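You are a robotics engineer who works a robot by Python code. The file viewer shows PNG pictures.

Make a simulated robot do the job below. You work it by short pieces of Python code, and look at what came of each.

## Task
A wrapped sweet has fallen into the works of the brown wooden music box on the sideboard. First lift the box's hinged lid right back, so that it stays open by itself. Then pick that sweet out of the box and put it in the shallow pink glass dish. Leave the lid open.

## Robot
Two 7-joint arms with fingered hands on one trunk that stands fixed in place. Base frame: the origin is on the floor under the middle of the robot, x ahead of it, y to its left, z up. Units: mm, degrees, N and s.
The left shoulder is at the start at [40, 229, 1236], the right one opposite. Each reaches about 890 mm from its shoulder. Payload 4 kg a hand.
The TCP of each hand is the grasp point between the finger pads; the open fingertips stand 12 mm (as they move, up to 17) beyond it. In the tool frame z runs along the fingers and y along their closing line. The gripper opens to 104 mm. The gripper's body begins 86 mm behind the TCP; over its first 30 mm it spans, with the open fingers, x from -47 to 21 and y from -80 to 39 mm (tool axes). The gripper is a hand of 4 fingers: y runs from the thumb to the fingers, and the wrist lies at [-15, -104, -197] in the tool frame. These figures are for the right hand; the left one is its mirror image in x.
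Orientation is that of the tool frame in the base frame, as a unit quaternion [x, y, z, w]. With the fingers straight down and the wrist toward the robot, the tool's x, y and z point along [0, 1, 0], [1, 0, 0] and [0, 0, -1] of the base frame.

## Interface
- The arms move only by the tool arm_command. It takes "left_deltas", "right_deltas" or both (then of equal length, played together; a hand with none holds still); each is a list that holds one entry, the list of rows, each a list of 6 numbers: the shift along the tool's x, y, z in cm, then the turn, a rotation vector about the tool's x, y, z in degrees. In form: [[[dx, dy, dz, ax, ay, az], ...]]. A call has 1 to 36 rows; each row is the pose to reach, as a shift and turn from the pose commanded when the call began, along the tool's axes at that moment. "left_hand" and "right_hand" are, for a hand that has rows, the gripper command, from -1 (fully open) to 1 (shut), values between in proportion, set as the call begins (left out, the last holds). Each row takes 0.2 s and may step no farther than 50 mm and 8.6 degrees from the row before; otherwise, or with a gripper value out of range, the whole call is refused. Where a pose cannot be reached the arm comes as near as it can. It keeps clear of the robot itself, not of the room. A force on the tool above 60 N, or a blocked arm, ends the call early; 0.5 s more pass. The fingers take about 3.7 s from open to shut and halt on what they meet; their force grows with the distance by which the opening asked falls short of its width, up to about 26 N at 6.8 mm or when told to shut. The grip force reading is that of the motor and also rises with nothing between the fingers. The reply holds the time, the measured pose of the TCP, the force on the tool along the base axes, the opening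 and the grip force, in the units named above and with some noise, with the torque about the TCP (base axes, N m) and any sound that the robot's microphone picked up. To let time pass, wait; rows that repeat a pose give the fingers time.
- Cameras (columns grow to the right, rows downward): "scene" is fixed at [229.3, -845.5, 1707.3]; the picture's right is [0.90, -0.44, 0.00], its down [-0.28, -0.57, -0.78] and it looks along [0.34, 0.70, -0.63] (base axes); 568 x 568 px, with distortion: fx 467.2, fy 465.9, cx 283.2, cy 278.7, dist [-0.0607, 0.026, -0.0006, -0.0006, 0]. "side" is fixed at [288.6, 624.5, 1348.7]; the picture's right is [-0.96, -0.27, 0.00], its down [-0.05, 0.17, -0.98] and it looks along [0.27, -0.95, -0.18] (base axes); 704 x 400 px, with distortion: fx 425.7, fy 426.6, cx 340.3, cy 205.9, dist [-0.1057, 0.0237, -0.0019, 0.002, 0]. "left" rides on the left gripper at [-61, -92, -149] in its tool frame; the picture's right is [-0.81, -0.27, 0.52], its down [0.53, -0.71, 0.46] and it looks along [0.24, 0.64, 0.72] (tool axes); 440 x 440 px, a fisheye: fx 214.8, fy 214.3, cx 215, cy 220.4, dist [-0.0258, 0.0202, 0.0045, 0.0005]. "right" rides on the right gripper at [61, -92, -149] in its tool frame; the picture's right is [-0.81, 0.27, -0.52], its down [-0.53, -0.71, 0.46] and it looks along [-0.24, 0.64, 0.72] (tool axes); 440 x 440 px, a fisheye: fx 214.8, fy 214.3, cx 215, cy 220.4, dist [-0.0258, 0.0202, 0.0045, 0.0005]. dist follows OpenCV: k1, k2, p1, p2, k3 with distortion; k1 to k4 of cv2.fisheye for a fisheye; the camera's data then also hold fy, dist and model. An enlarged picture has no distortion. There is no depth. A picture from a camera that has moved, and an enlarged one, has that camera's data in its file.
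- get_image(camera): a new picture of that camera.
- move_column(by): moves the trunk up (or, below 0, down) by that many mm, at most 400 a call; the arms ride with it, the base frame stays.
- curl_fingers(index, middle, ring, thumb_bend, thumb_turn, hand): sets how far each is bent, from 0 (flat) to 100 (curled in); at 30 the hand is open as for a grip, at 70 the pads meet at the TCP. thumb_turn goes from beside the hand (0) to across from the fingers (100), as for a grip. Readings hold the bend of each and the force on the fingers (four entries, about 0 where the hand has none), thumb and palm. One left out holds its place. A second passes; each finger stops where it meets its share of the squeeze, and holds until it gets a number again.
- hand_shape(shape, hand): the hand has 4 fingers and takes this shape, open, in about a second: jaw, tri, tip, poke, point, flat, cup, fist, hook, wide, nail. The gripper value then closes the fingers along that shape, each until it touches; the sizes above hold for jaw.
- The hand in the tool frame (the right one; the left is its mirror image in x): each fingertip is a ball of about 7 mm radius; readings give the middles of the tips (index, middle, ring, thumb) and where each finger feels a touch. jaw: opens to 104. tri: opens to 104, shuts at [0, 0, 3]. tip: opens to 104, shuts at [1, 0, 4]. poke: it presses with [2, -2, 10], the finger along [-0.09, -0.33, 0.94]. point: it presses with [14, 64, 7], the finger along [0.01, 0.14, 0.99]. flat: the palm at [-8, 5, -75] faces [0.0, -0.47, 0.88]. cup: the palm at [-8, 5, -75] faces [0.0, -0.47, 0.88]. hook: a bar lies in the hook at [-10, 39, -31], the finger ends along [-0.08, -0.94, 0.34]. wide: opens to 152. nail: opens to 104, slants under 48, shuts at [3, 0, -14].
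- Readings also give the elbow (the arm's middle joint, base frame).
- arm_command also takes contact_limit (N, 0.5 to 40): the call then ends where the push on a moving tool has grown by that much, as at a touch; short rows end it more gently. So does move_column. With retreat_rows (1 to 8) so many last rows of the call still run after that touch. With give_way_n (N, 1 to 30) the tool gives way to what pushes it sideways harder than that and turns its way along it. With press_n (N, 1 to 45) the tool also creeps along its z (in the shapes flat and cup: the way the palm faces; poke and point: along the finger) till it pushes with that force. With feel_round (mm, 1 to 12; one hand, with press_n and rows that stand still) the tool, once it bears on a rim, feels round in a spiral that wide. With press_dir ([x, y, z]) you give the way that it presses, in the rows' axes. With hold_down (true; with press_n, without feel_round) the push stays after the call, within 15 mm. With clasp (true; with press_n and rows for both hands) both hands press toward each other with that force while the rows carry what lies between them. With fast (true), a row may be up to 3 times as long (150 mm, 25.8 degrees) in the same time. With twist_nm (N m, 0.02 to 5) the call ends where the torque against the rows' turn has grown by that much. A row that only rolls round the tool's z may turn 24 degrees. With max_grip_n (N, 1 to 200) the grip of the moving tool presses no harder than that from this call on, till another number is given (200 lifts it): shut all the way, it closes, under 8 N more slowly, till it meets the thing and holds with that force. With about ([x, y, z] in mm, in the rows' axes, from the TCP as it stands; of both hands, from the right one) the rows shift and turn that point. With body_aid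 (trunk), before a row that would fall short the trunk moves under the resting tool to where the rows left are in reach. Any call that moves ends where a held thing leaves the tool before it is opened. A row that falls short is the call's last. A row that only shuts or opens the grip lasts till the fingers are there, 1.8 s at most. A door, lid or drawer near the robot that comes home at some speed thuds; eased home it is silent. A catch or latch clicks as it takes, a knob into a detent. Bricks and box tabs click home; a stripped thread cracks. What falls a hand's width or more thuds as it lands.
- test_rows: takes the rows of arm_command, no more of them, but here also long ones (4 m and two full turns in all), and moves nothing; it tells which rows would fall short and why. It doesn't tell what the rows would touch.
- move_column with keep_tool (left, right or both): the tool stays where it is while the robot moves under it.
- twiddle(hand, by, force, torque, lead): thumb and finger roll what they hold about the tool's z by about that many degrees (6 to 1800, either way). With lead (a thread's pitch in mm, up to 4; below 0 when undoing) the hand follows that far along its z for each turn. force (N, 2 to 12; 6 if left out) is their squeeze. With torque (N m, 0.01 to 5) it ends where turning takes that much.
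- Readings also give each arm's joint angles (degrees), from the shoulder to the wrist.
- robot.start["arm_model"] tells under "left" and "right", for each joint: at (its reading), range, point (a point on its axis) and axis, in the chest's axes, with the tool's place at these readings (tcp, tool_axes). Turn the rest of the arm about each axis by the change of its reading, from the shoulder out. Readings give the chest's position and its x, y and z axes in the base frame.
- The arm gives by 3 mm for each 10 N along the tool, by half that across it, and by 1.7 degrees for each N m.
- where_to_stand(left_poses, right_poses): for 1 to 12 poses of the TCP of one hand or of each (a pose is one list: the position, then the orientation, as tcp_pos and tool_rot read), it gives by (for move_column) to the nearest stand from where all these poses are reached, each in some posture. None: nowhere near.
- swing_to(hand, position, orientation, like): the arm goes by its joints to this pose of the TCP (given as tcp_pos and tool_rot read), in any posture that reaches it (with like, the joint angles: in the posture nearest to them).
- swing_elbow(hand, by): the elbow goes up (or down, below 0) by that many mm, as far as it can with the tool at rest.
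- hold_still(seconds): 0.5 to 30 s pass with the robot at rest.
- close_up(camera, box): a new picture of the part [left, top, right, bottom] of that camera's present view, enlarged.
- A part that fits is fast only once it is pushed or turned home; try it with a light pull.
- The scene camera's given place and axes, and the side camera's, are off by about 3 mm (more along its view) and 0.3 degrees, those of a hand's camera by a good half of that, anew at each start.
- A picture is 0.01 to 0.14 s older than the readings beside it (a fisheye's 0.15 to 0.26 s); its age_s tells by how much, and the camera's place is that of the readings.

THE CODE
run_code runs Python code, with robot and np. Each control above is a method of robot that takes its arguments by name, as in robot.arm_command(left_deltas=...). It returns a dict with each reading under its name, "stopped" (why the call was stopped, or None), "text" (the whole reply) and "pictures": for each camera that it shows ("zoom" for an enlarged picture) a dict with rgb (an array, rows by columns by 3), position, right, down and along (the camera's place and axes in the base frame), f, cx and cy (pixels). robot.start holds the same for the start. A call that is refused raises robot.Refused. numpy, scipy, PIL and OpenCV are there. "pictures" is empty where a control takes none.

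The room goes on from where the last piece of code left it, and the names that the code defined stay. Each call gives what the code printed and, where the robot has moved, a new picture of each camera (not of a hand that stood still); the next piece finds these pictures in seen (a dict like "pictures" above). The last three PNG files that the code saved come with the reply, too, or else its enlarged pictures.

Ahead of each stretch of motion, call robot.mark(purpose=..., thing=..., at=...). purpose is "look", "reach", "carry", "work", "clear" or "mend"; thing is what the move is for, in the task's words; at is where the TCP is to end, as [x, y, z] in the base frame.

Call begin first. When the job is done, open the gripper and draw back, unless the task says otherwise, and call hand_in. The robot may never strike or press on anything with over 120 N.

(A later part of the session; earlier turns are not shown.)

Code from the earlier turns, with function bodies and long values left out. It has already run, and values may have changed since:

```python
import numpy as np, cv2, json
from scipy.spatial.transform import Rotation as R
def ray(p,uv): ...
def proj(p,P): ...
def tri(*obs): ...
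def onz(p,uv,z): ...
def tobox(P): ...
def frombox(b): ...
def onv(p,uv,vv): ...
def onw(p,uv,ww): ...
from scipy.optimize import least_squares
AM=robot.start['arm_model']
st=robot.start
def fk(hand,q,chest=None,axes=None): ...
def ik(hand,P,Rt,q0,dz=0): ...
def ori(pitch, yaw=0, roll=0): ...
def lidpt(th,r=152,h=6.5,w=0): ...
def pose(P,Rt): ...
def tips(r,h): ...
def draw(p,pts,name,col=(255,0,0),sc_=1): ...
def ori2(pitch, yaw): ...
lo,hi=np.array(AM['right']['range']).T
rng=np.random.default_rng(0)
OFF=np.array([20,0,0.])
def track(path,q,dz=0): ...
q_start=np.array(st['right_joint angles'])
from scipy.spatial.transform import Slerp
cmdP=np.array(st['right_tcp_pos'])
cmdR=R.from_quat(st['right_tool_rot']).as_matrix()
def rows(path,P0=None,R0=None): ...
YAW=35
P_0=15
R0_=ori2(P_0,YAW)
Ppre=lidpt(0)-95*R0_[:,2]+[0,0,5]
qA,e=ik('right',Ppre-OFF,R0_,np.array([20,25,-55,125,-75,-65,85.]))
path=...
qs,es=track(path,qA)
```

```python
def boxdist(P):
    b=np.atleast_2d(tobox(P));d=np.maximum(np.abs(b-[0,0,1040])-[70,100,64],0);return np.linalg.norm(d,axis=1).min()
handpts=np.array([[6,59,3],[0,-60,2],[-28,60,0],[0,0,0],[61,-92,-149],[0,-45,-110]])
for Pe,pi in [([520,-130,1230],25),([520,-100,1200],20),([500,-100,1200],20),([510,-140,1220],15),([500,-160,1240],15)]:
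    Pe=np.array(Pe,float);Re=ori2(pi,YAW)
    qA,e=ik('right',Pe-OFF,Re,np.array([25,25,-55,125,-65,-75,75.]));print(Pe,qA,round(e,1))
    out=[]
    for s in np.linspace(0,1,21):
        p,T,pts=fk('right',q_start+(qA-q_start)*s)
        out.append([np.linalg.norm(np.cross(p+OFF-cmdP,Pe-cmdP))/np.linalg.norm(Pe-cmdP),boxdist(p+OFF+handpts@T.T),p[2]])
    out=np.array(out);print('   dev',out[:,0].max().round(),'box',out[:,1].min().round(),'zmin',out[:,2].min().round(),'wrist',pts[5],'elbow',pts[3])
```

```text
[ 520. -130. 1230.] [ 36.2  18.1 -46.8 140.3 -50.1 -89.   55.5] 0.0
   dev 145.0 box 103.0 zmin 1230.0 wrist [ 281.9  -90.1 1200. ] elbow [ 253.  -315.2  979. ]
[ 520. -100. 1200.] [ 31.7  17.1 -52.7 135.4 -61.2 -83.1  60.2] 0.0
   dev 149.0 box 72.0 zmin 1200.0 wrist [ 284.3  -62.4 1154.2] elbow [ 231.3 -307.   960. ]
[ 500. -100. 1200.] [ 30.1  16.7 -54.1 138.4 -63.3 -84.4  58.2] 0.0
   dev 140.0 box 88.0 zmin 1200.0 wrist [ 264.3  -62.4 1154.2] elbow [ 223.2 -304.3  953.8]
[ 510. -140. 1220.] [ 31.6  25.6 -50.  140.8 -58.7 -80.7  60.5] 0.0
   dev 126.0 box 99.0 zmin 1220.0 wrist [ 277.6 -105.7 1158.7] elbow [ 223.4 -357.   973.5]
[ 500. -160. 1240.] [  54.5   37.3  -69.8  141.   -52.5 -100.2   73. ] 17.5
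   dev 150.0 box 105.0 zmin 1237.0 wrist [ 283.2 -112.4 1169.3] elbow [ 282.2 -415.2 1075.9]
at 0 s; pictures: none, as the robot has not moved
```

```python
Pe=np.array([515,-85,1205.]);Re=ori2(20,YAW)
qA,e=ik('right',Pe-OFF,Re,np.array([30,25,-55,130,-62,-80,68.]));print(qA,e)
def show(r,h='right'):
    print('t',r['time'],'stopped',r['stopped'])
    for k in ('tcp_pos','tool_rot','ft_force','moment','width','grip_force','bend','finger forces','fingertips','joint angles','elbow'): print(' ',k,r[h+'_'+k])
    print('  box',tobox(r[h+'_tcp_pos']),'chest',r['chest position'])
    print('  tips box',tobox(tips(r,h)).round(1).tolist())
    known=('time','left_','right_','trunk','chest')
    print([l for l in r['text'].split('\n') if not l.startswith(known) or 'touch' in l])
robot.mark(purpose='reach',thing="the music box's hinged lid",at=[float(a) for a in lidpt(0)])
r=robot.hand_shape(shape='tip',hand='right');show(r)
r=robot.swing_to(hand='right',position=Pe.tolist(),orientation=R.from_matrix(Re).as_quat().tolist(),like=qA.tolist());show(r)
cmdP,cmdR=Pe,Re
p,T,pts=fk('right',r['right_joint angles'],r['chest position'],r['chest axes']);print(np.array(r['right_tcp_pos'])-p,(np.array(r['right_tcp_pos'])-p)@T)
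```

```text
[ 34.2  15.3 -55.7 134.8 -62.  -86.1  59.4] 0.0007070626561255049
t 0.9 stopped None
  tcp_pos [362.6, -273.0, 1367.4]
  tool_rot [0.707, 0.708, -0.001, 0.001]
  ft_force [-0.6, 0.4, 0.3]
  moment [-0.02, 0.01, 0.0]
  width 103.0
  grip_force 0.1
  bend [31.0, 90.0, 92.0, 30.0, 97.0]
  finger forces [0.0, 0.0, 0.0, 0.0, 0.0, 0.0]
  fingertips [[0.8, 57.8, 2.8], [-9.0, -3.2, -44.5], [-25.0, -6.4, -50.4], [-0.8, -59.3, 1.6]]
  joint angles [13.9, 129.5, 32.5, 119.2, -57.1, 75.5, -136.0]
  elbow [9.7, -483.5, 1465.1]
  box [-133.1 -345.  1367.4] chest [15.2, -0.3, 1241.2]
  tips box [[-92.7, -303.6, 1364.6], [-129.1, -353.5, 1411.9], [-120.1, -367.1, 1417.9], [-174.6, -387.4, 1365.8]]
[]
Traceback (most recent call last):
  File "code11", line 13, in <module>
    r=robot.swing_to(hand='right',position=Pe.tolist(),orientation=R.from_matrix(Re).as_quat().tolist(),like=qA.tolist());show(r)
Refused: it found no way there; nothing moved
at 1 s; pictures: scene, side
```

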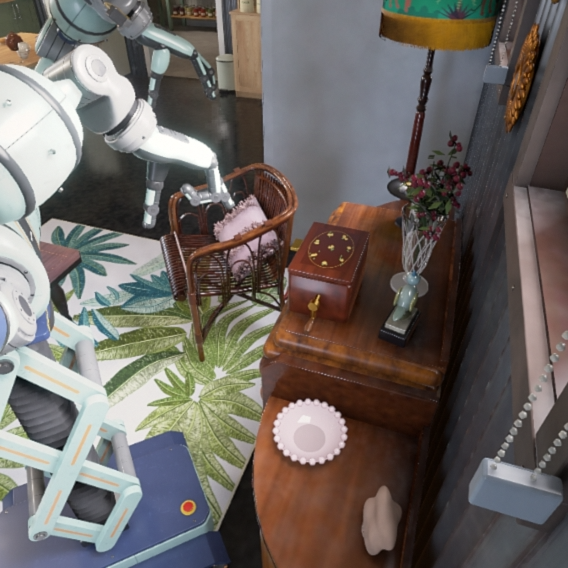

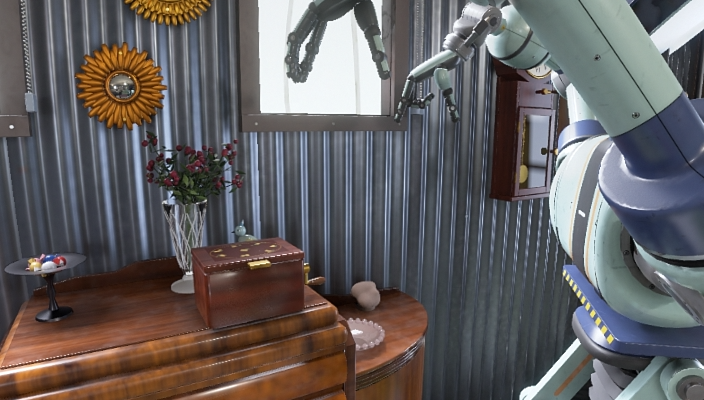

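```python
def wts(poses,h='right'):
    return robot.where_to_stand(**{h+'_poses':[pose(*p) for p in poses]})['text'].split('\n')[0]
print(wts([(Pe,Re)]))
for yaw in (25,35,45,55):
  for pi in (15,25):
    Rr=ori2(pi,yaw)
    print(yaw,pi,[wts([(P,Rr)]) for P in (lidpt(0),lidpt(0)-50*Rr[:,2],lidpt(30),Pe,np.array([540,-130,1240.]),np.array([560,-180,1260.]))])
```

```text
by: 0.0
25 15 ['by: 0.0', 'by: 0.0', 'by: 0.0', 'by: 0.0', 'by: 0.0', 'by: 0.0']
25 25 ['by: 0.0', 'by: 0.0', 'by: 0.0', 'by: 0.0', 'by: 0.0', 'by: 0.0']
35 15 ['by: 0.0', 'by: 0.0', 'by: 0.0', 'by: 0.0', 'by: 0.0', 'by: 0.0']
35 25 ['by: 0.0', 'by: 0.0', 'by: 0.0', 'by: 0.0', 'by: 0.0', 'by: 0.0']
45 15 ['by: 0.0', 'by: 0.0', 'by: 0.0', 'by: 0.0', 'by: 0.0', 'by: 0.0']
45 25 ['by: 0.0', 'by: 0.0', 'by: 0.0', 'by: 0.0', 'by: 0.0', 'by: 0.0']
55 15 ['by: 0.0', 'by: 0.0', 'by: 0.0', 'by: 0.0', 'by: 0.0', 'by: 0.0']
55 25 ['by: 0.0', 'by: 0.0', 'by: 0.0', 'by: 0.0', 'by: 0.0', 'by: 0.0']
at 1 s; pictures: scene, side
```

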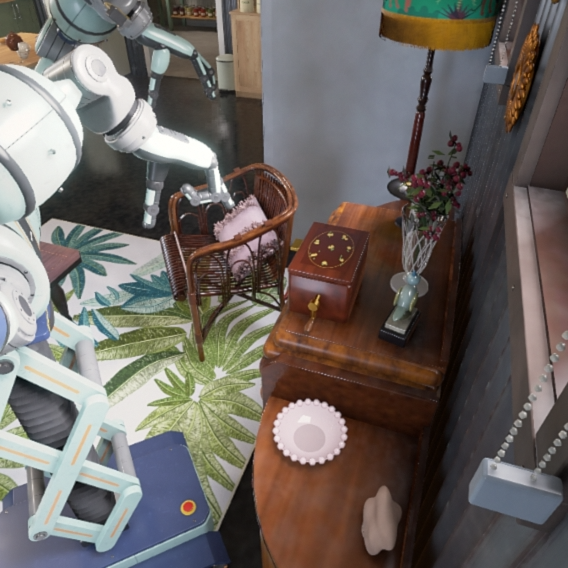

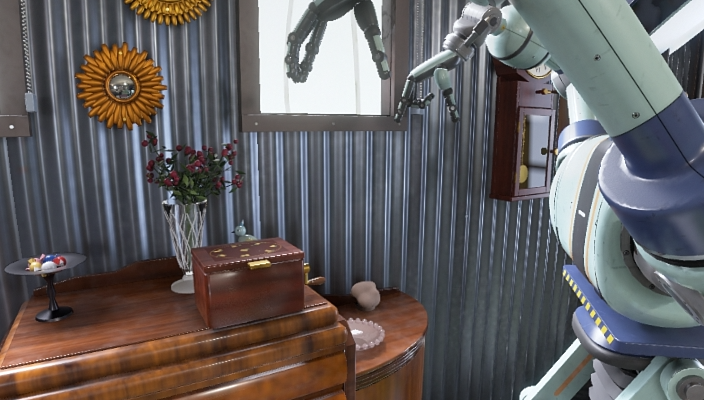

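```python
def ik_q2(P,Rt,q0,q2):
    def f(q):
        p,T,_=fk('right',q)
        return np.r_[p-P,np.degrees(R.from_matrix(T@Rt.T).as_rotvec())*4,0.3*(q[1]-q2)]
    s=least_squares(f,np.clip(q0,lo+3.1,hi-3.1),bounds=(lo+3,hi-3));return s.x,np.linalg.norm(s.fun[:6])
def simswing(qA,Pe):
    out=[]
    for s in np.linspace(0,1,21):
        p,T,pts=fk('right',q_start+(qA-q_start)*s)
        out.append([np.linalg.norm(np.cross(p+OFF-cmdP,Pe-cmdP))/np.linalg.norm(Pe-cmdP),boxdist(p+OFF+handpts@T.T),p[2]])
    out=np.array(out);return out[:,0].max().round(),out[:,1].min().round(),out[:,2].min().round()
done=False
for Pe,pi,yw,q2 in [([520,-100,1215],15,40,28),([520,-120,1225],15,45,35),([530,-150,1240],15,45,40),([540,-180,1260],15,45,45)]:
    Pe=np.array(Pe,float);Re=ori2(pi,yw)
    qA,e=ik_q2(Pe-OFF,Re,np.array([30,25,-55,130,-62,-80,68.]),q2);s=simswing(qA,Pe);print(Pe,qA,round(e,1),s)
    if s[1]<70: continue
    try:
        r=robot.swing_to(hand='right',position=Pe.tolist(),orientation=R.from_matrix(Re).as_quat().tolist(),like=qA.tolist());done=True;break
    except robot.Refused as ex: print('refused',ex)
if done:
    show(r);cmdP,cmdR=Pe,Re
    p,T,pts=fk('right',r['right_joint angles'],r['chest position'],r['chest axes']);print(np.array(r['right_tcp_pos'])-p,(np.array(r['right_tcp_pos'])-p)@T)
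```

```text
[ 520. -100. 1215.] [ 42.6  28.  -62.4 136.9 -57.1 -87.1  70.2] 0.0 (np.float64(149.0), np.float64(82.0), np.float64(1215.0))
refused it found no way there; nothing moved
[ 520. -120. 1225.] [ 41.9  35.  -58.9 140.4 -51.8 -81.7  75.5] 0.0 (np.float64(134.0), np.float64(92.0), np.float64(1225.0))
refused it found no way there; nothing moved
[ 530. -150. 1240.] [ 42.2  40.  -54.  141.  -46.6 -78.7  77.6] 1.4 (np.float64(129.0), np.float64(97.0), np.float64(1240.0))
refused it found no way there; nothing moved
[ 540. -180. 1260.] [ 43.1  45.  -48.8 141.  -40.2 -75.6  79.4] 2.8 (np.float64(128.0), np.float64(111.0), np.float64(1260.0))
refused it found no way there; nothing moved
at 1 s; pictures: scene, side
```

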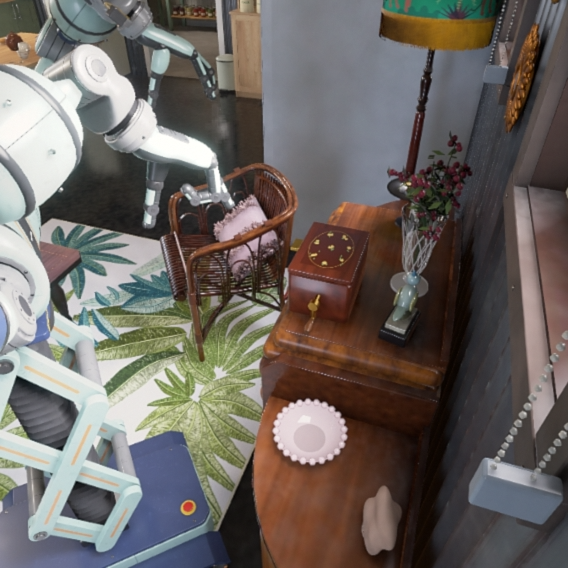

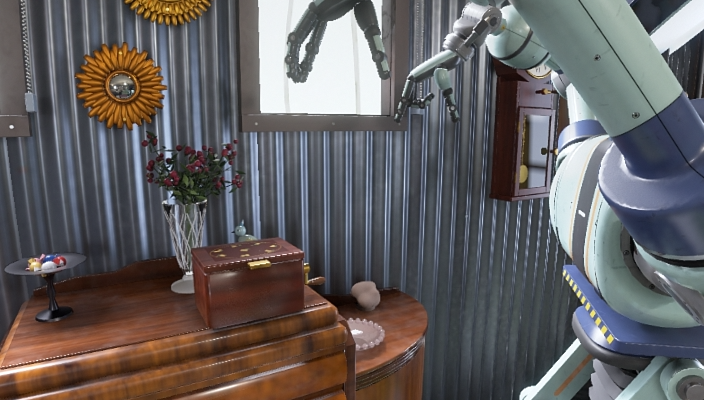

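```python
def tr(path):
    t=robot.test_rows(right_deltas=rows(path))['text'];return [l for l in t.split('\n') if 'fingertips' not in l]
def arc(yaw,p0=15,p1=55): return [(lidpt(0)-50*ori2(p0,yaw)[:,2],ori2(p0,yaw))]+[(lidpt(th),ori2(p0+(p1-p0)*th/105,yaw)) for th in (0,25,50,75,105,115)]
Pe=np.array([520,-100,1215.]);Re=ori2(15,40)
for seed in ([30,25,-55,130,-62,-80,68.],[30,25,-55,130,118,80,-112.]):
    qA,e=ik_q2(Pe-OFF,Re,np.array(seed),25);print(qA)
    path=[]
    for s in np.linspace(0,1,13)[1:]:
        p,T,_=fk('right',q_start+(qA-q_start)*s);path.append((p+OFF,R.from_matrix(T).as_matrix()))
    print([ (T[:,2]*10).round().tolist() for p,T in path])
    print(tr(path+arc(40)))
```

```text
[ 36.9  25.  -56.9 136.9 -58.6 -81.7  66.8]
[[1.0, 4.0, -9.0], [2.0, 8.0, -6.0], [2.0, 10.0, -2.0], [3.0, 9.0, 3.0], [3.0, 7.0, 6.0], [4.0, 4.0, 8.0], [5.0, -0.0, 9.0], [6.0, -3.0, 7.0], [8.0, -4.0, 5.0], [9.0, -4.0, 2.0], [10.0, -3.0, -1.0], [10.0, -1.0, -2.0]]
['right hand would fall short: row 6, 7, 8, 9, 10, 11, 12, 13, 14, 15, 16, 17, 18, 19 (row 6: joint 1, 7 at its end (1 is at the shoulder); short by 5.0 mm and 7.0 degrees; another posture of the arm reaches the last pose; with body_aid the robot looks for a place from which the rows are in reach)']
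[  36.8   25.   -56.8  136.9  121.4   81.6 -113.3]
[[-2.0, 3.0, -9.0], [-5.0, 6.0, -6.0], [-7.0, 7.0, -3.0], [-8.0, 6.0, 2.0], [-8.0, 4.0, 5.0], [-6.0, 0.0, 8.0], [-4.0, -3.0, 9.0], [-0.0, -6.0, 8.0], [4.0, -7.0, 6.0], [7.0, -6.0, 3.0], [9.0, -4.0, 1.0], [10.0, -1.0, -2.0]]
['right hand would fall short: row 8, 9, 10, 11, 12, 13, 14, 15, 16, 17, 18, 19 (row 8: joint 4 at its end (1 is at the shoulder); short by 22.0 mm and 113.0 degrees; another posture of the arm reaches the last pose; with body_aid the robot looks for a place from which the rows are in reach)']
at 1 s; pictures: scene, side
```

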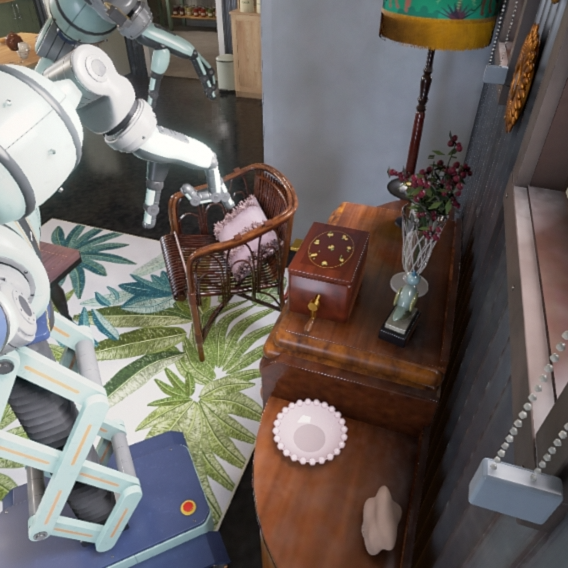

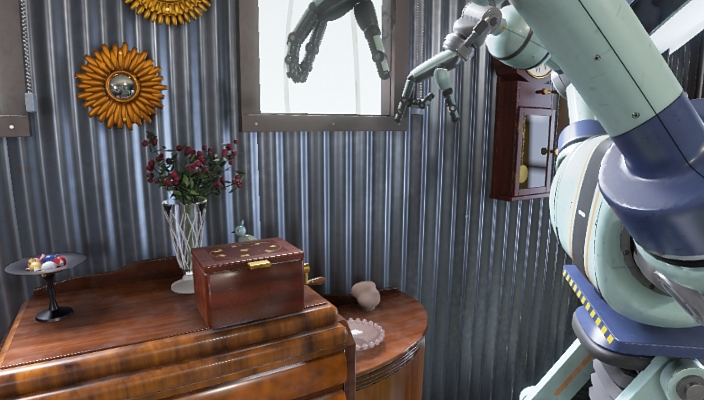

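```python
def ori3(p): return ori(p,0,-90)
print(ori3(50).round(2).tolist())
for p0,p1 in [(40,55),(50,55),(60,55),(70,55)]:
    path=[(lidpt(0)-90*ori3(p0)[:,2],ori3(p0))]+[(lidpt(th),ori3(p0+(p1-p0)*th/105)) for th in (0,25,50,75,105,115)]
    path+=[(frombox([40,0,1290]),ori3(65)),(frombox([0,0,1200]),ori(90,70)),(frombox([0,0,1040]),ori(90,70)),(frombox([0,0,1150]),ori(90,70)),(np.array([535,-357,1100]),ori(90,50)),(np.array([535,-357,830]),ori(90,50))]
    print(p0,p1,tr(path))
    fine=[];prev=(cmdP,cmdR);idx=[]
    for P,Rt in path:
        sl=Slerp([0,1],R.from_matrix([prev[1],Rt]))
        for s in np.linspace(0,1,5)[1:]: fine.append((prev[0]+(P-prev[0])*s,sl(s).as_matrix()))
        prev=(P,Rt);idx.append(len(fine)-1)
    if p0==50:
        qs,es=track(fine,q_start);print(np.c_[qs,es][idx])
```

```text
[[-0.54, 0.7, 0.46], [0.54, 0.71, -0.45], [-0.64, 0.0, -0.77]]
40 55 ['right hand would fall short: row 1, 2, 3, 4, 5, 6, 7, 8, 9, 10, 11, 13 (row 1: joint 2 at its end (1 is at the shoulder); short by 144.0 mm and 23.0 degrees; another posture of the arm reaches the last pose; with body_aid the robot looks for a place from which the rows are in reach)']
50 55 ['right hand would fall short: row 1, 2, 3, 4, 5, 6, 7, 8, 9, 10, 11, 13 (row 1: joint 1, 2 at its end (1 is at the shoulder); short by 112.0 mm and 16.0 degrees; another posture of the arm reaches the last pose; with body_aid the robot looks for a place from which the rows are in reach)']
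[[ -63.   144.    74.4  117.2 -125.2   59.3 -146.1   69.5]
 [ -63.   144.    62.   113.  -132.5   49.5 -142.    63.7]
 [ -63.   144.    70.2  107.9 -122.9   54.1 -152.7   48.4]
 [ -63.   144.    75.3   99.  -114.7   55.5 -164.7   38.3]
 [ -63.   144.    75.2   91.  -113.3   53.2 -169.    39.1]
 [ -63.   144.    68.7   82.9 -114.6   44.3 -169.    57.1]
 [ -63.   144.    65.4   80.5 -114.6   40.1 -169.    62.8]
 [ -61.4  144.    80.1   86.2 -103.3   56.  -169.    60.4]
 [ -63.   144.    72.3   82.7  -83.1   50.9 -156.3   37.7]
 [ -63.   144.    50.    92.8  -93.8   27.3 -141.5   57.4]
 [ -63.   144.    65.2   85.8  -84.2   43.9 -153.5   37.7]
 [ -50.2  106.8   54.2  114.7 -101.7   57.8 -140.3    0. ]
 [ -63.   134.8   12.6  105.7 -161.    19.7  -68.1   26.5]]
60 55 ['right hand would fall short: row 1, 2, 3, 4, 5, 6, 7, 8, 9, 10, 11, 13 (row 1: joint 1, 2 at its end (1 is at the shoulder); short by 87.0 mm and 12.0 degrees; another posture of the arm reaches the last pose; with body_aid the robot looks for a place from which the rows are in reach)']
70 55 ['right hand would fall short: row 1, 2, 3, 4, 5, 6, 7, 8, 9, 10, 11, 13 (row 1: joint 1, 2 at its end (1 is at the shoulder); short by 69.0 mm and 8.0 degrees; another posture of the arm reaches the last pose; with body_aid the robot looks for a place from which the rows are in reach)']
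at 1 s; pictures: scene, side
```

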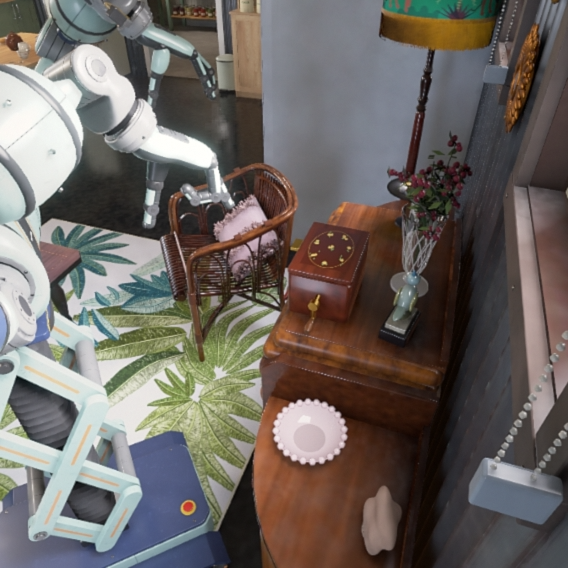

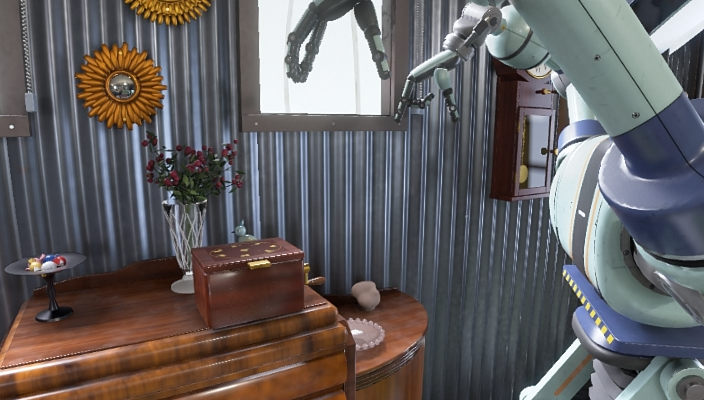

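```python
for q2 in (10,25,40,55):
    print('q2',q2)
    q=np.array([50,25,-40,100,10,-80,10.])
    for nm,P,Rt in [('pre',lidpt(0)-120*ori3(50)[:,2],ori3(50)),('0',lidpt(0),ori3(50)),('50',lidpt(50),ori3(50)),('105',lidpt(105),ori3(50)),('pick90',frombox([0,0,1040]),ori(90,90)),('pick45',frombox([0,0,1040]),ori(90,45)),('dish',np.array([535,-357,830.]),ori(90,45))]:
        q,e=ik_q2(P-OFF,Rt,q,q2);print('  ',nm,q,round(e,1),fk('right',q)[2][3])
```

```text
q2 10
   pre [  76.6   10.   -55.2  105.    29.  -106.3    4.5] 0.0 [ 377.2 -264.3 1173.9]
   0 [ 55.7  10.  -41.5 102.4  12.6 -95.7 -13.9] 0.0 [ 334.8 -269.  1062.1]
   50 [ 70.4  10.  -34.7  91.2  21.7 -98.3 -21.7] 0.0 [ 369.7 -271.8 1145.2]
   105 [ 77.8  10.  -24.   64.5  22.2 -84.1 -40.9] 0.0 [ 378.5 -276.7 1191.5]
   pick90 [ 59.5  10.  -20.2  68.9  43.1 -89.3 -22.7] 0.0 [ 347.2 -278.6 1087.9]
   pick45 [ 57.3  10.  -30.2  80.1  18.5 -93.2  27.1] 0.0 [ 341.  -273.9 1074.2]
   dish [ 10.   10.   15.9 105.1  16.2 -81.3 -12.8] 0.0 [ 126.5 -297.2  909. ]
q2 25
   pre [106.8  19.4 -90.  105.   54.9 -83.7  29.1] 0.1 [ 359.6 -314.9 1333.4]
   0 [ 105.1   25.  -105.3  102.4   48.   -67.1   32.4] 0.0 [ 354.5 -348.1 1313.1]
   50 [ 123.    25.  -114.3   91.2   70.1  -55.7   18. ] 0.0 [ 317.5 -349.5 1402.5]
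   105 [ 118.4   25.  -115.4   64.5   86.3  -46.7  -12.4] 0.0 [ 330.1 -349.8 1378.9]
   pick90 [ 109.    25.  -126.7   68.9  129.5  -35.6  -19. ] 0.0 [ 349.8 -352.6 1324.4]
   pick45 [ 106.1   25.  -116.2   80.1   73.9  -53.3   64.8] 0.0 [ 353.7 -349.9 1313.6]
   dish [ 101.1   58.3 -144.   105.1   26.2  -31.3   92.9] 0.8 [ 236.3 -512.9 1250.3]
q2 40
   pre [106.8  19.5 -90.  105.1  54.9 -83.6  29.1] 0.4 [ 359.5 -315.4 1333.4]
   0 [ 92.8  26.6 -90.  102.5  42.1 -75.6  23.3] 0.3 [ 360.3 -355.9 1252.1]
   50 [106.   28.4 -90.   91.2  58.4 -70.9   9.8] 0.2 [ 344.2 -365.9 1324.2]
   105 [105.7  27.7 -90.   64.6  69.1 -59.  -15.7] 0.3 [ 346.3 -362.  1322.8]
   pick90 [ 90.1  30.7 -90.   69.   95.2 -53.3  -8.5] 0.2 [ 350.8 -378.6 1236.9]
   pick45 [ 90.1  28.4 -90.   80.2  59.5 -68.   57.6] 0.2 [ 356.4 -366.3 1237. ]
   dish [ 101.2   58.4 -144.   105.1   26.1  -31.3   92.9] 0.4 [ 235.8 -513.1 1250.2]
q2 55
   pre [106.8  19.6 -90.  105.2  54.9 -83.6  29.2] 0.7 [ 359.4 -315.8 1333.3]
   0 [ 92.8  26.6 -90.  102.5  42.  -75.5  23.4] 0.6 [ 360.2 -356.3 1252. ]
   50 [106.   28.4 -90.   91.3  58.4 -70.8   9.9] 0.6 [ 344.1 -366.3 1324.1]
   105 [105.7  27.8 -90.   64.8  69.1 -59.  -15.6] 0.7 [ 346.1 -362.6 1322.7]
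   pick90 [ 90.1  30.8 -90.   69.2  95.1 -53.3  -8.5] 0.6 [ 350.5 -379.1 1236.9]
   pick45 [ 90.1  28.5 -90.   80.3  59.5 -68.   57.6] 0.6 [ 356.2 -366.7 1236.9]
   dish [ 101.2   58.5 -144.   105.1   26.1  -31.2   92.9] 0.1 [ 235.4 -513.4 1250.2]
at 1 s; pictures: none, as the robot has not moved
```

```python
LP=np.array(st['left_tcp_pos'])
for Pe,pi in [(lidpt(0)-160*ori3(55)[:,2],55),(np.array([540,-100,1240.]),55),(np.array([530,-160,1260.]),55)]:
  Re=ori3(pi)
  for seed in ([100,20,-80,105,50,-90,20.],[100,20,-80,105,-130,90,-160.]):
    qA,e=ik('right',Pe-OFF,Re,np.array(seed));print(Pe,qA,round(e,1),simswing(qA,Pe))
    for s in np.linspace(0,1,6)[1:]:
        p,T,pts=fk('right',q_start+(qA-q_start)*s)
        print('    ',round(s,1),p+OFF,T[:,2],'wrist',pts[5],'elbow',pts[3])
```

```text
[ 576.8    0.4 1227.6] [101.1  17.3 -75.5 101.5  56.3 -92.1  22.6] 0.0 (np.float64(315.0), np.float64(148.0), np.float64(1228.0))
     0.2 [ 397.3 -255.9 1489.6] [ 0.1  1.  -0.1] wrist [ 247.3 -436.3 1513.8] elbow [   9.1 -556.8 1343.2]
     0.4 [ 473.9 -379.7 1577.8] [0.2 0.3 0.9] wrist [ 319.7 -476.4 1427.2] elbow [  87.2 -571.6 1234.2]
     0.6 [ 635.8 -381.4 1486.7] [ 0.7 -0.4  0.5] wrist [ 417.7 -386.  1382.9] elbow [ 209.5 -526.3 1189.6]
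     0.8 [ 694.3 -160.1 1342.9] [ 0.9 -0.3 -0.4] wrist [ 460.5 -202.9 1393. ] elbow [ 319.7 -430.6 1223.5]
     1.0 [ 576.8    0.4 1227.6] [ 0.4 -0.4 -0.8] wrist [ 411.6   -2.5 1397.7] elbow [ 368.7 -303.7 1309.1]
[ 576.8    0.4 1227.6] [ 101.1   17.4  -75.5  101.5 -123.7   92.1 -157.4] 0.0 (np.float64(208.0), np.float64(95.0), np.float64(1197.0))
     0.2 [ 393.3 -392.  1334.4] [ 0.1  0.2 -1. ] wrist [ 247.3 -436.2 1513.8] elbow [   9.1 -556.8 1343.3]
     0.4 [ 458.8 -400.5 1253.8] [ 0.1  0.3 -0.9] wrist [ 319.6 -476.3 1427.2] elbow [  87.1 -571.6 1234.2]
     0.6 [ 537.  -297.6 1203. ] [ 0.   0.3 -1. ] wrist [ 417.6 -386.  1382.9] elbow [ 209.5 -526.4 1189.6]
     0.8 [ 579.  -142.4 1201.5] [ 0.1 -0.  -1. ] wrist [ 460.4 -203.  1392.9] elbow [ 319.6 -430.7 1223.5]
     1.0 [ 576.8    0.4 1227.6] [ 0.4 -0.4 -0.8] wrist [ 411.6   -2.7 1397.7] elbow [ 368.7 -303.8 1309.1]
[ 540. -100. 1240.] [101.7  34.3 -71.8 116.7  62.5 -93.3  20.8] 0.0 (np.float64(276.0), np.float64(144.0), np.float64(1240.0))
     0.2 [ 382.2 -231.9 1480.6] [ 0.1  1.  -0.2] wrist [ 235.9 -412.6 1518.6] elbow [  -1.4 -549.8 1359.8]
     0.4 [ 433.  -338.5 1588.4] [0.2 0.4 0.9] wrist [ 282.8 -452.8 1446.9] elbow [  55.9 -573.7 1261.7]
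     0.6 [ 566.8 -382.1 1519.3] [ 0.7 -0.4  0.6] wrist [ 354.7 -394.4 1405.3] elbow [ 158.5 -552.9 1213.5]
     0.8 [ 633.8 -226.9 1367.2] [ 0.9 -0.3 -0.3] wrist [ 396.  -260.9 1405.8] elbow [ 264.4 -491.4 1232.7]
     1.0 [ 540. -100. 1240.] [ 0.4 -0.4 -0.8] wrist [ 374.8 -102.9 1410.2] elbow [ 331.7 -399.3 1306.8]
[ 540. -100. 1240.] [ 101.7   34.3  -71.8  116.8 -117.5   93.3 -159.3] 0.0 (np.float64(177.0), np.float64(117.0), np.float64(1215.0))
     0.2 [ 378.2 -379.6 1334.2] [ 0.1  0.1 -1. ] wrist [ 235.9 -412.6 1518.6] elbow [  -1.4 -549.8 1359.8]
     0.4 [ 422.  -396.2 1266.3] [ 0.1  0.2 -1. ] wrist [ 282.8 -452.8 1446.9] elbow [  55.9 -573.7 1261.7]
     0.6 [ 483.3 -327.1 1221.6] [ 0.1  0.1 -1. ] wrist [ 354.6 -394.4 1405.2] elbow [ 158.4 -552.9 1213.6]
     0.8 [ 527.  -212.8 1217.6] [ 0.1 -0.1 -1. ] wrist [ 396.  -261.  1405.7] elbow [ 264.3 -491.4 1232.7]
     1.0 [ 540. -100. 1240.] [ 0.4 -0.4 -0.8] wrist [ 374.8 -103.1 1410.1] elbow [ 331.6 -399.5 1306.8]
[ 530. -160. 1260.] [102.9  43.8 -68.7 119.7  67.6 -92.3  15. ] 0.0 (np.float64(274.0), np.float64(153.0), np.float64(1260.0))
     0.2 [ 374.6 -224.1 1481.3] [ 0.1  1.  -0.2] wrist [ 229.  -403.9 1525. ] elbow [  -7.7 -545.3 1368.9]
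     0.4 [ 412.4 -329.  1600.2] [0.2 0.5 0.9] wrist [ 263.6 -448.7 1461.8] elbow [  37.9 -572.6 1277.2]
     0.6 [ 533.7 -400.  1542.8] [ 0.6 -0.4  0.7] wrist [ 325.4 -409.1 1422.3] elbow [ 127.9 -563.3 1228.4]
     0.8 [ 610.1 -279.8 1389.7] [ 0.9 -0.4 -0.3] wrist [ 369.6 -301.1 1421. ] elbow [ 227.2 -519.2 1240.6]
     1.0 [ 530. -160. 1260.] [ 0.4 -0.4 -0.8] wrist [ 364.8 -162.9 1430.2] elbow [ 298.  -447.1 1307. ]
[ 530. -160. 1260.] [ 102.9   43.8  -68.7  119.7 -112.4   92.3 -165. ] 0.0 (np.float64(165.0), np.float64(143.0), np.float64(1234.0))
     0.2 [ 371.7 -375.5 1340.1] [ 0.1  0.1 -1. ] wrist [ 229.  -403.9 1525. ] elbow [  -7.7 -545.3 1368.9]
     0.4 [ 406.4 -400.4 1281.2] [ 0.1  0.2 -1. ] wrist [ 263.6 -448.7 1461.8] elbow [  37.9 -572.6 1277.2]
     0.6 [ 461.5 -350.4 1240.3] [ 0.1  0.1 -1. ] wrist [ 325.4 -409.1 1422.3] elbow [ 127.8 -563.3 1228.5]
     0.8 [ 507.9 -257.3 1236.3] [ 0.2 -0.1 -1. ] wrist [ 369.6 -301.2 1420.9] elbow [ 227.1 -519.3 1240.6]
     1.0 [ 530. -160. 1260.] [ 0.4 -0.4 -0.8] wrist [ 364.8 -163.1 1430.1] elbow [ 297.9 -447.3 1307. ]
at 1 s; pictures: none, as the robot has not moved
```

```python
def ik_j(P,Rt,q0,j,val,chest=None,axes=None,free=False):
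    def f(q):
        p,T,_=fk('right',q,chest,axes)
        return np.r_[p-P,np.degrees(R.from_matrix(T@Rt.T).as_rotvec())*4,0.3*(q[j]-val)]
    if free: s=least_squares(f,q0)
    else: s=least_squares(f,np.clip(q0,lo+3.1,hi-3.1),bounds=(lo+3,hi-3))
    return s.x,np.linalg.norm(s.fun[:6])
for q3 in (-90,-110,-130):
  for p0,p1 in [(40,35),(30,20),(20,10)]:
    print('q3',q3,p0,p1)
    q=np.array([100,20,-90,105,-130,90,-160.])
    for nm,P,Rt in [('pre',np.array([540,-110,1220.]),ori3(p0+10))]+[(th,lidpt(th),ori3(p0+(p1-p0)*th/105)) for th in (0,50,80,105)]:
        q,e=ik_j(P-OFF,Rt,q,2,q3,free=True);print('  ',nm,q,round(e,1),fk('right',q)[2][3],fk('right',q)[2][5])
```

```text
q3 -90 40 35
   pre [ 113.9   37.2  -90.   121.2 -117.8   83.4 -152.6] 0.0 [ 306.6 -413.3 1355. ] [ 364.6 -102.9 1380.7]
   0 [  89.8   24.5  -90.   104.8 -149.    81.9 -158. ] 0.0 [ 364.9 -344.5 1235.2] [ 448.   -38.7 1234.8]
   50 [ 103.4   27.4  -90.    96.8 -135.8   76.  -168.8] 0.0 [ 350.  -360.9 1310.5] [ 486.   -76.5 1342.9]
   80 [ 105.    29.5  -90.    86.1 -132.4   67.7 -179.4] 0.0 [ 343.1 -372.1 1318. ] [ 535.3 -125.5 1369.3]
   105 [ 102.9   30.   -90.    75.8 -131.5   59.5 -187.6] 0.0 [ 344.6 -374.9 1306.6] [ 580.  -169.9 1360.5]
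q3 -90 30 20
   pre [ 111.6   34.7  -90.   124.8 -127.5   90.3 -153. ] 0.0 [ 318.5 -399.9 1347.4] [ 346.   -84.5 1358.3]
   0 [  85.9   22.6  -90.   106.3 -160.6   87.5 -161.4] 0.0 [ 367.8 -333.4 1212.8] [ 432.4  -23.3 1208.1]
   50 [  99.5   26.4  -90.   100.9 -150.3   81.3 -170.1] 0.0 [ 356.7 -354.9 1289.6] [ 468.3  -59.  1308.3]
   80 [ 101.    29.6  -90.    92.2 -149.6   71.4 -177.9] 0.0 [ 347.6 -372.9 1296.8] [ 516.6 -106.9 1329.8]
   105 [  98.7   31.2  -90.    83.3 -151.9   61.7 -182.9] 0.0 [ 345.9 -381.3 1283.7] [ 560.7 -150.7 1316.6]
q3 -90 20 10
   pre [ 108.1   32.   -90.   127.8 -138.    97.8 -155.5] 0.0 [ 332.  -385.9 1332.1] [ 330.5  -69.1 1331.6]
   0 [  81.3   20.9  -90.   106.7 -172.8   91.7 -166.5] 0.0 [ 367.7 -323.7 1186.2] [ 420.5  -11.4 1178. ]
   50 [  95.5   25.6  -90.   103.2 -162.4   84.9 -173. ] 0.0 [ 361.3 -350.4 1267.6] [ 458.2  -48.9 1276.9]
   80 [  97.4   29.6  -90.    95.2 -162.    73.8 -178.6] 0.0 [ 350.9 -372.6 1277.3] [ 507.6  -97.9 1297.7]
   105 [  95.3   31.5  -90.    86.4 -165.2   63.2 -181.5] 0.0 [ 347.2 -383.2 1265.1] [ 552.6 -142.6 1284.1]
q3 -110 40 35
   pre [ 131.5   34.7 -110.   121.2 -111.9   69.2 -145.9] 0.0 [ 270.  -401.7 1427.4] [ 364.6 -102.9 1380.7]
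   0 [ 106.4   21.8 -110.   104.8 -140.5   72.1 -144. ] 0.0 [ 358.8 -330.6 1320. ] [ 448.   -38.7 1234.8]
   50 [ 118.4   25.1 -110.    96.7 -127.2   64.9 -158.4] 0.0 [ 329.2 -349.1 1381.3] [ 486.   -76.5 1342.9]
   80 [ 118.2   27.4 -110.    86.1 -123.7   57.7 -170.5] 0.0 [ 325.  -362.3 1378. ] [ 535.3 -125.5 1369.4]
   105 [ 114.6   28.2 -110.    75.8 -122.7   50.5 -179.3] 0.0 [ 331.7 -366.6 1359.1] [ 580.  -169.9 1360.5]
q3 -110 30 20
   pre [ 130.1   31.9 -110.   124.8 -121.2   76.3 -143.4] 0.0 [ 280.8 -386.8 1426.9] [ 346.   -84.5 1358.3]
   0 [ 103.1   19.8 -110.   106.3 -150.4   80.1 -145.3] 0.0 [ 366.5 -318.6 1302.1] [ 432.5  -23.3 1208.1]
   50 [ 115.3   23.8 -110.   100.9 -141.5   72.4 -156.7] 0.0 [ 338.8 -342.2 1366.5] [ 468.3  -59.  1308.3]
   80 [ 115.2   27.4 -110.    92.2 -142.1   63.7 -165.7] 0.0 [ 332.1 -362.4 1362.7] [ 516.6 -106.9 1329.8]
   105 [ 111.5   29.2 -110.    83.3 -145.5   55.4 -170.7] 0.0 [ 335.6 -372.2 1342. ] [ 560.7 -150.7 1316.7]
q3 -110 20 10
   pre [ 127.5   29.  -110.   127.8 -130.3   84.6 -142.7] 0.0 [ 295.3 -371.3 1420. ] [ 330.5  -69.1 1331.6]
   0 [  98.9   18.  -110.   106.7 -160.7   87.5 -148.8] 0.0 [ 373.  -308.2 1278.2] [ 420.5  -11.4 1178.1]
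   50 [ 111.7   23.  -110.   103.2 -152.8   78.6 -157.8] 0.0 [ 347.8 -337.1 1348.5] [ 458.2  -48.9 1276.9]
   80 [ 112.    27.3 -110.    95.2 -154.7   68.5 -164.8] 0.0 [ 338.9 -361.6 1346.5] [ 507.6  -97.9 1297.7]
   105 [ 108.5   29.5 -110.    86.4 -159.3   59.4 -167.9] 0.0 [ 340.  -373.8 1326. ] [ 552.6 -142.6 1284.1]
q3 -130 40 35
   pre [ 148.7   26.1 -130.   121.2 -106.5   51.8 -138.9] 0.0 [ 222.  -359.8 1499.3] [ 364.6 -102.9 1380.7]
   0 [ 122.4   13.  -130.   104.8 -133.5   59.1 -128.7] 0.0 [ 337.3 -283.6 1402.6] [ 448.   -38.7 1234.8]
   50 [ 132.4   17.4 -130.    96.7 -119.5   51.1 -147.8] 0.0 [ 299.9 -310.1 1448.6] [ 486.   -76.5 1342.9]
   80 [ 130.4   21.  -130.    86.1 -115.2   45.5 -161.8] 0.0 [ 303.  -330.5 1435.5] [ 535.3 -125.5 1369.4]
   105 [ 125.3   22.6 -130.    75.8 -113.8   39.8 -171.2] 0.0 [ 317.2 -339.9 1409.5] [ 580.  -169.9 1360.5]
q3 -130 30 20
   pre [ 148.3   22.5 -130.   124.8 -116.4   58.7 -132.9] 0.0 [ 227.7 -339.4 1504.6] [ 346.   -84.5 1358.3]
   0 [ 119.7   10.4 -130.   106.3 -141.4   68.8 -128.1] 0.0 [ 346.6 -268.5 1389.5] [ 432.5  -23.3 1208.1]
   50 [ 130.2   15.7 -130.   100.9 -133.9   60.5 -142.6] 0.0 [ 309.8 -299.7 1439.7] [ 468.3  -59.  1308.3]
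   80 [ 128.3   20.4 -130.    92.2 -135.6   53.8 -152.5] 0.0 [ 310.8 -327.6 1426.3] [ 516.6 -106.9 1329.8]
   105 [ 123.2   23.1 -130.    83.3 -140.    47.4 -157.3] 0.0 [ 322.5 -342.8 1398.7] [ 560.7 -150.7 1316.7]
q3 -130 20 10
   pre [ 146.8   18.7 -130.   127.8 -124.9   67.1 -129. ] 0.0 [ 238.3 -317.8 1504.9] [ 330.5  -69.1 1331.6]
   0 [ 115.9    8.3 -130.   106.7 -149.    78.6 -129.9] 0.0 [ 357.1 -255.9 1369.4] [ 420.5  -11.4 1178.1]
   50 [ 127.2   14.4 -130.   103.2 -144.1   69.  -141.6] 0.0 [ 321.1 -292.3 1426.3] [ 458.2  -48.8 1276.9]
   80 [ 125.6   20.  -130.    95.1 -148.    61.  -149.7] 0.0 [ 319.9 -325.3 1413.8] [ 507.6  -97.9 1297.8]
   105 [ 120.6   23.2 -130.    86.4 -154.    53.9 -152.9] 0.0 [ 329.3 -343.2 1385.7] [ 552.6 -142.6 1284.2]
at 1 s; pictures: none, as the robot has not moved
```

```python
done=False
for Pe,pi,q3 in [([525,-110,1205],40,-120),([520,-130,1225],42,-120),([510,-150,1240],45,-120),([510,-150,1240],45,-105)]:
    Pe=np.array(Pe,float);Re=ori3(pi)
    qA,e=ik_j(Pe-OFF,Re,np.array([135,30,-115,124,-120,70,-140.]),2,q3);s=simswing(qA,Pe);print(Pe,qA,round(e,1),s)
    if s[1]<70: continue
    try:
        r=robot.swing_to(hand='right',position=Pe.tolist(),orientation=R.from_matrix(Re).as_quat().tolist(),like=qA.tolist());done=True;break
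    except robot.Refused as ex: print('refused',ex)
if done:
    show(r);cmdP,cmdR=Pe,Re
    p,T,pts=fk('right',r['right_joint angles'],r['chest position'],r['chest axes']);print(np.array(r['right_tcp_pos'])-p,(np.array(r['right_tcp_pos'])-p)@T)
```

```text
[ 525. -110. 1205.] [ 138.5   28.2 -120.   128.4 -120.6   70.1 -134.8] 0.0 (np.float64(145.0), np.float64(114.0), np.float64(1195.0))
refused it found no way there; nothing moved
[ 520. -130. 1225.] [ 141.9   33.1 -120.   128.7 -116.1   67.7 -139.7] 0.0 (np.float64(139.0), np.float64(127.0), np.float64(1215.0))
refused it found no way there; nothing moved
[ 510. -150. 1240.] [ 145.1   38.2 -120.   129.3 -110.8   65.6 -144.7] 0.0 (np.float64(133.0), np.float64(138.0), np.float64(1231.0))
refused it found no way there; nothing moved
[ 510. -150. 1240.] [ 131.8   42.5 -105.   129.3 -113.8   76.6 -149.4] 0.0 (np.float64(147.0), np.float64(134.0), np.float64(1228.0))
refused it found no way there; nothing moved
at 1 s; pictures: scene, side
```

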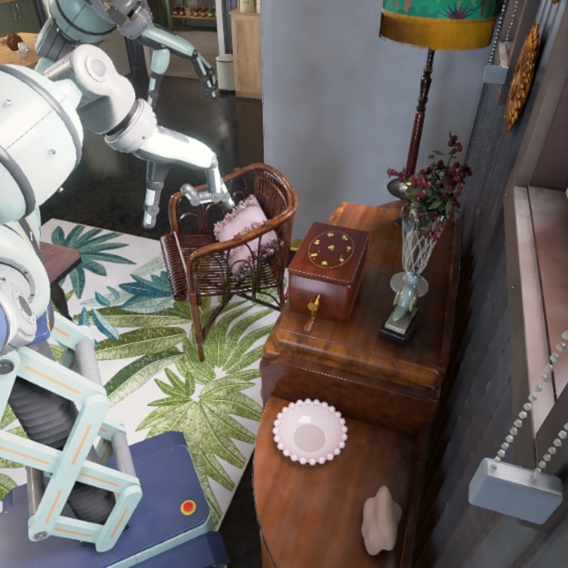

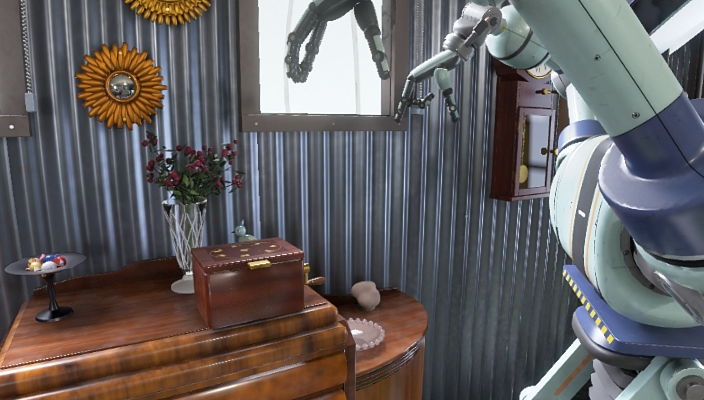

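```python
LR=R.from_quat(st['left_tool_rot']).as_matrix()
def trl(path):
    t=robot.test_rows(left_deltas=rows(path,LP,LR))['text'];return [l for l in t.split('\n') if 'fingertips' not in l]
for yaw in (0,15):
  for p0,p1 in [(25,30),(25,45)]:
    path=[(lidpt(0)-70*ori2(p0,yaw)[:,2],ori2(p0,yaw))]+[(lidpt(th),ori2(p0+(p1-p0)*th/105,yaw)) for th in (0,25,50,75,85,90,95,100,105,110)]
    print(yaw,p0,p1,trl(path))
Pe=np.array([525,-110,1205.]);Re=ori3(40)
qA,e=ik_j(Pe-OFF,Re,np.array([135,30,-115,124,-120,70,-140.]),2,-120)
path=[]
for s in np.linspace(0,1,13)[1:]:
    p,T,pts=fk('right',q_start+(qA-q_start)*s);path.append((p+OFF,R.from_matrix(T).as_matrix()));print(p+OFF,pts[3],pts[5])
print(tr(path+[(lidpt(th),ori3(35-15*th/105)) for th in (0,50,80,105)]))
import inspect
print(robot.swing_to.__doc__)
```

```text
0 25 30 ['every row is in reach']
0 25 45 ['left hand would fall short: row 9, 10, 11 (row 9: joint 7 at its end (1 is at the shoulder); short by 11.0 mm and 1.0 degrees; no clear posture reaches the last pose from here; with body_aid the robot looks for a place from which the rows are in reach)']
15 25 30 ['left hand would fall short: row 1, 2, 3, 4, 5, 6, 7, 8, 9, 10, 11 (row 1: joint 5 at its end (1 is at the shoulder); short by 107.0 mm and 23.0 degrees; another posture of the arm reaches the last pose; with body_aid the robot looks for a place from which the rows are in reach)']
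15 25 45 ['left hand would fall short: row 1, 2, 3, 4, 5, 6 (row 1: joint 5 at its end (1 is at the shoulder); short by 107.0 mm and 23.0 degrees; another posture of the arm reaches the last pose; with body_aid the robot looks for a place from which the rows are in reach)']
[ 368.7 -330.7 1357.6] [ -11.6 -519.  1418.5] [ 229.2 -356.5 1544.9]
[ 378.5 -367.9 1332.1] [ -13.5 -545.7 1365.6] [ 231.4 -407.8 1511.8]
[ 396.  -380.3 1300. ] [   2.7 -563.9 1315.6] [ 246.2 -436.4 1473.3]
[ 420.3 -367.9 1269.2] [  34.8 -572.9 1274.6] [ 271.9 -440.2 1437.5]
[ 446.7 -334.3 1244.9] [  78.8 -572.6 1247.4] [ 303.2 -419.7 1410.6]
[ 470.  -285.7 1228.6] [ 128.9 -563.1 1237.2] [ 332.7 -378.7 1394.8]
[ 486.3 -230.2 1218.5] [ 179.  -545.2 1245.1] [ 353.9 -323.  1388.1]
[ 495.  -176.5 1211.1] [ 223.2 -519.9 1270.1] [ 363.  -260.2 1385.8]
[ 498.9 -132.7 1204. ] [ 256.1 -488.3 1309.1] [ 360.5 -198.3 1382.1]
[ 502.8 -104.9 1197.5] [ 274.2 -451.8 1357.7] [ 350.5 -144.6 1373.4]
[ 511.   -97.1 1195.5] [ 275.5 -411.6 1410.9] [ 338.8 -105.4 1359.2]
[ 525. -110. 1205.] [ 259.6 -368.9 1463.3] [ 331.   -84.5 1343.3]
['right hand would fall short: row 13, 14, 15, 16 (row 13: joint 1, 2 at its end (1 is at the shoulder); short by 148.0 mm and 5.0 degrees; another posture of the arm reaches the last pose; with body_aid the robot looks for a place from which the rows are in reach)']
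None
at 1 s; pictures: scene, side
```

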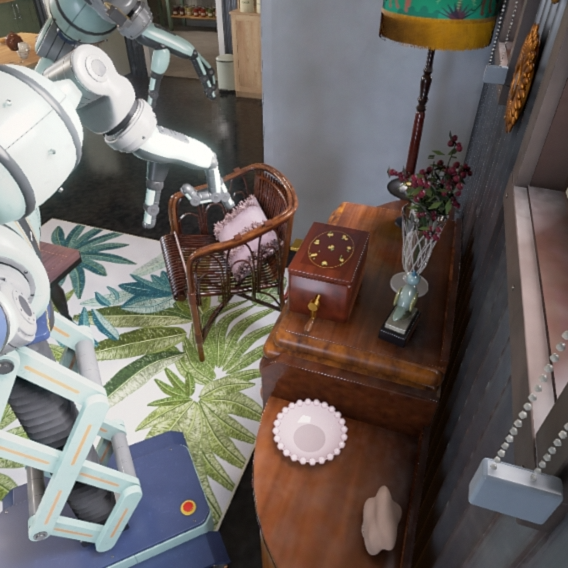

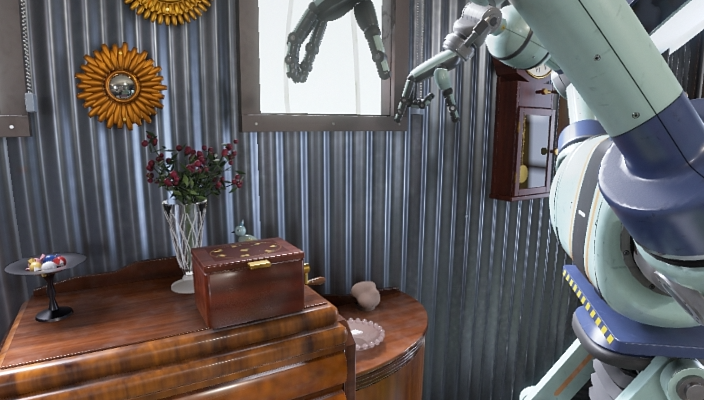

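```python
done=False
for s_,uselike in [(0.75,True),(0.62,True),(0.5,True),(1.0,False)]:
    q=q_start+(qA-q_start)*s_
    p,T,pts=fk('right',q);Pe=p+OFF;Re=R.from_matrix(T).as_matrix()
    if not uselike: Pe=np.array([540,-70,1225.]);Re=ori3(40)
    print(s_,q,Pe)
    kw=dict(like=[float(a) for a in q]) if uselike else {}
    try:
        r=robot.swing_to(hand='right',position=[float(a) for a in Pe],orientation=[float(a) for a in R.from_matrix(Re).as_quat()],**kw);done=True;break
    except robot.Refused as ex: print('refused',ex)
if done:
    show(r);cmdP,cmdR=Pe,Re
    p,T,pts=fk('right',r['right_joint angles'],r['chest position'],r['chest axes']);print(np.array(r['right_tcp_pos'])-p,(np.array(r['right_tcp_pos'])-p)@T)
```

```text
0.75 [ 107.4   53.6  -81.9  126.1 -104.7   71.5 -135.1] [ 498.9 -132.7 1204. ]
t 5.7 stopped None
  tcp_pos [498.9, -133.6, 1203.9]
  tool_rot [0.49, 0.866, 0.046, 0.085]
  ft_force [-0.1, 0.2, 0.2]
  moment [0.0, 0.02, 0.01]
  width 103.9
  grip_force 0.0
  bend [30.0, 93.0, 95.0, 30.0, 97.0]
  finger forces [0.1, 0.0, 0.1, 0.1, 0.1, 0.1]
  fingertips [[1.1, 57.6, 1.7], [-9.2, -2.9, -47.4], [-25.0, -7.1, -54.5], [-0.2, -60.1, 2.1]]
  joint angles [105.6, 53.5, -79.6, 126.1, -105.7, 72.3, -135.6]
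  elbow [259.9, -483.2, 1302.8]
  box [-134.6 -150.  1203.9] chest [15.5, -0.2, 1240.9]
  tips box [[-122.0, -94.3, 1211.5], [-133.0, -161.4, 1250.9], [-119.8, -170.4, 1258.8], [-148.2, -207.4, 1192.1]]
[]
[17.6 -0.7 -2.6] [-9.2 13.9  6.2]
at 6 s; pictures: scene, right, side
```

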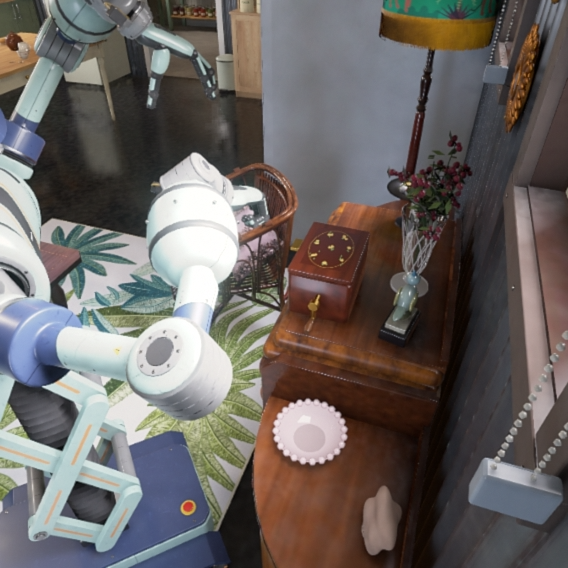

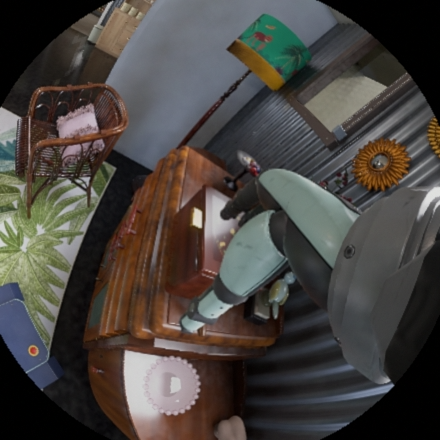

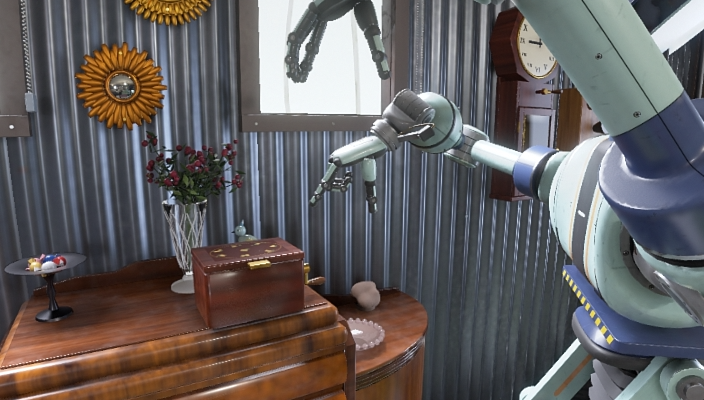

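```python
OFF=np.array([18.5,0,-1.5])
for p0,p1 in [(55,50),(50,40),(45,30),(40,20),(35,20),(30,10)]:
    path=[(lidpt(0)-60*ori3(p0)[:,2],ori3(p0))]+[(lidpt(th),ori3(p0+(p1-p0)*min(th,105)/105)) for th in (0,15,30,45,60,75,90,100,110,118)]
    print(p0,p1,tr(path))
```

```text
55 50 ['right hand would fall short: row 7, 8, 9, 10, 11 (row 7: joint 7 at its end (1 is at the shoulder); short by 28.0 mm and 0.0 degrees; another posture of the arm reaches the last pose; with body_aid the robot looks for a place from which the rows are in reach)']
50 40 ['right hand would fall short: row 9, 10, 11 (row 9: joint 3, 7 at its end (1 is at the shoulder); short by 26.0 mm and 1.0 degrees; another posture of the arm reaches the last pose; with body_aid the robot looks for a place from which the rows are in reach)']
45 30 ['every row is in reach']
40 20 ['every row is in reach']
35 20 ['every row is in reach']
30 10 ['every row is in reach']
at 6 s; pictures: scene, side
```

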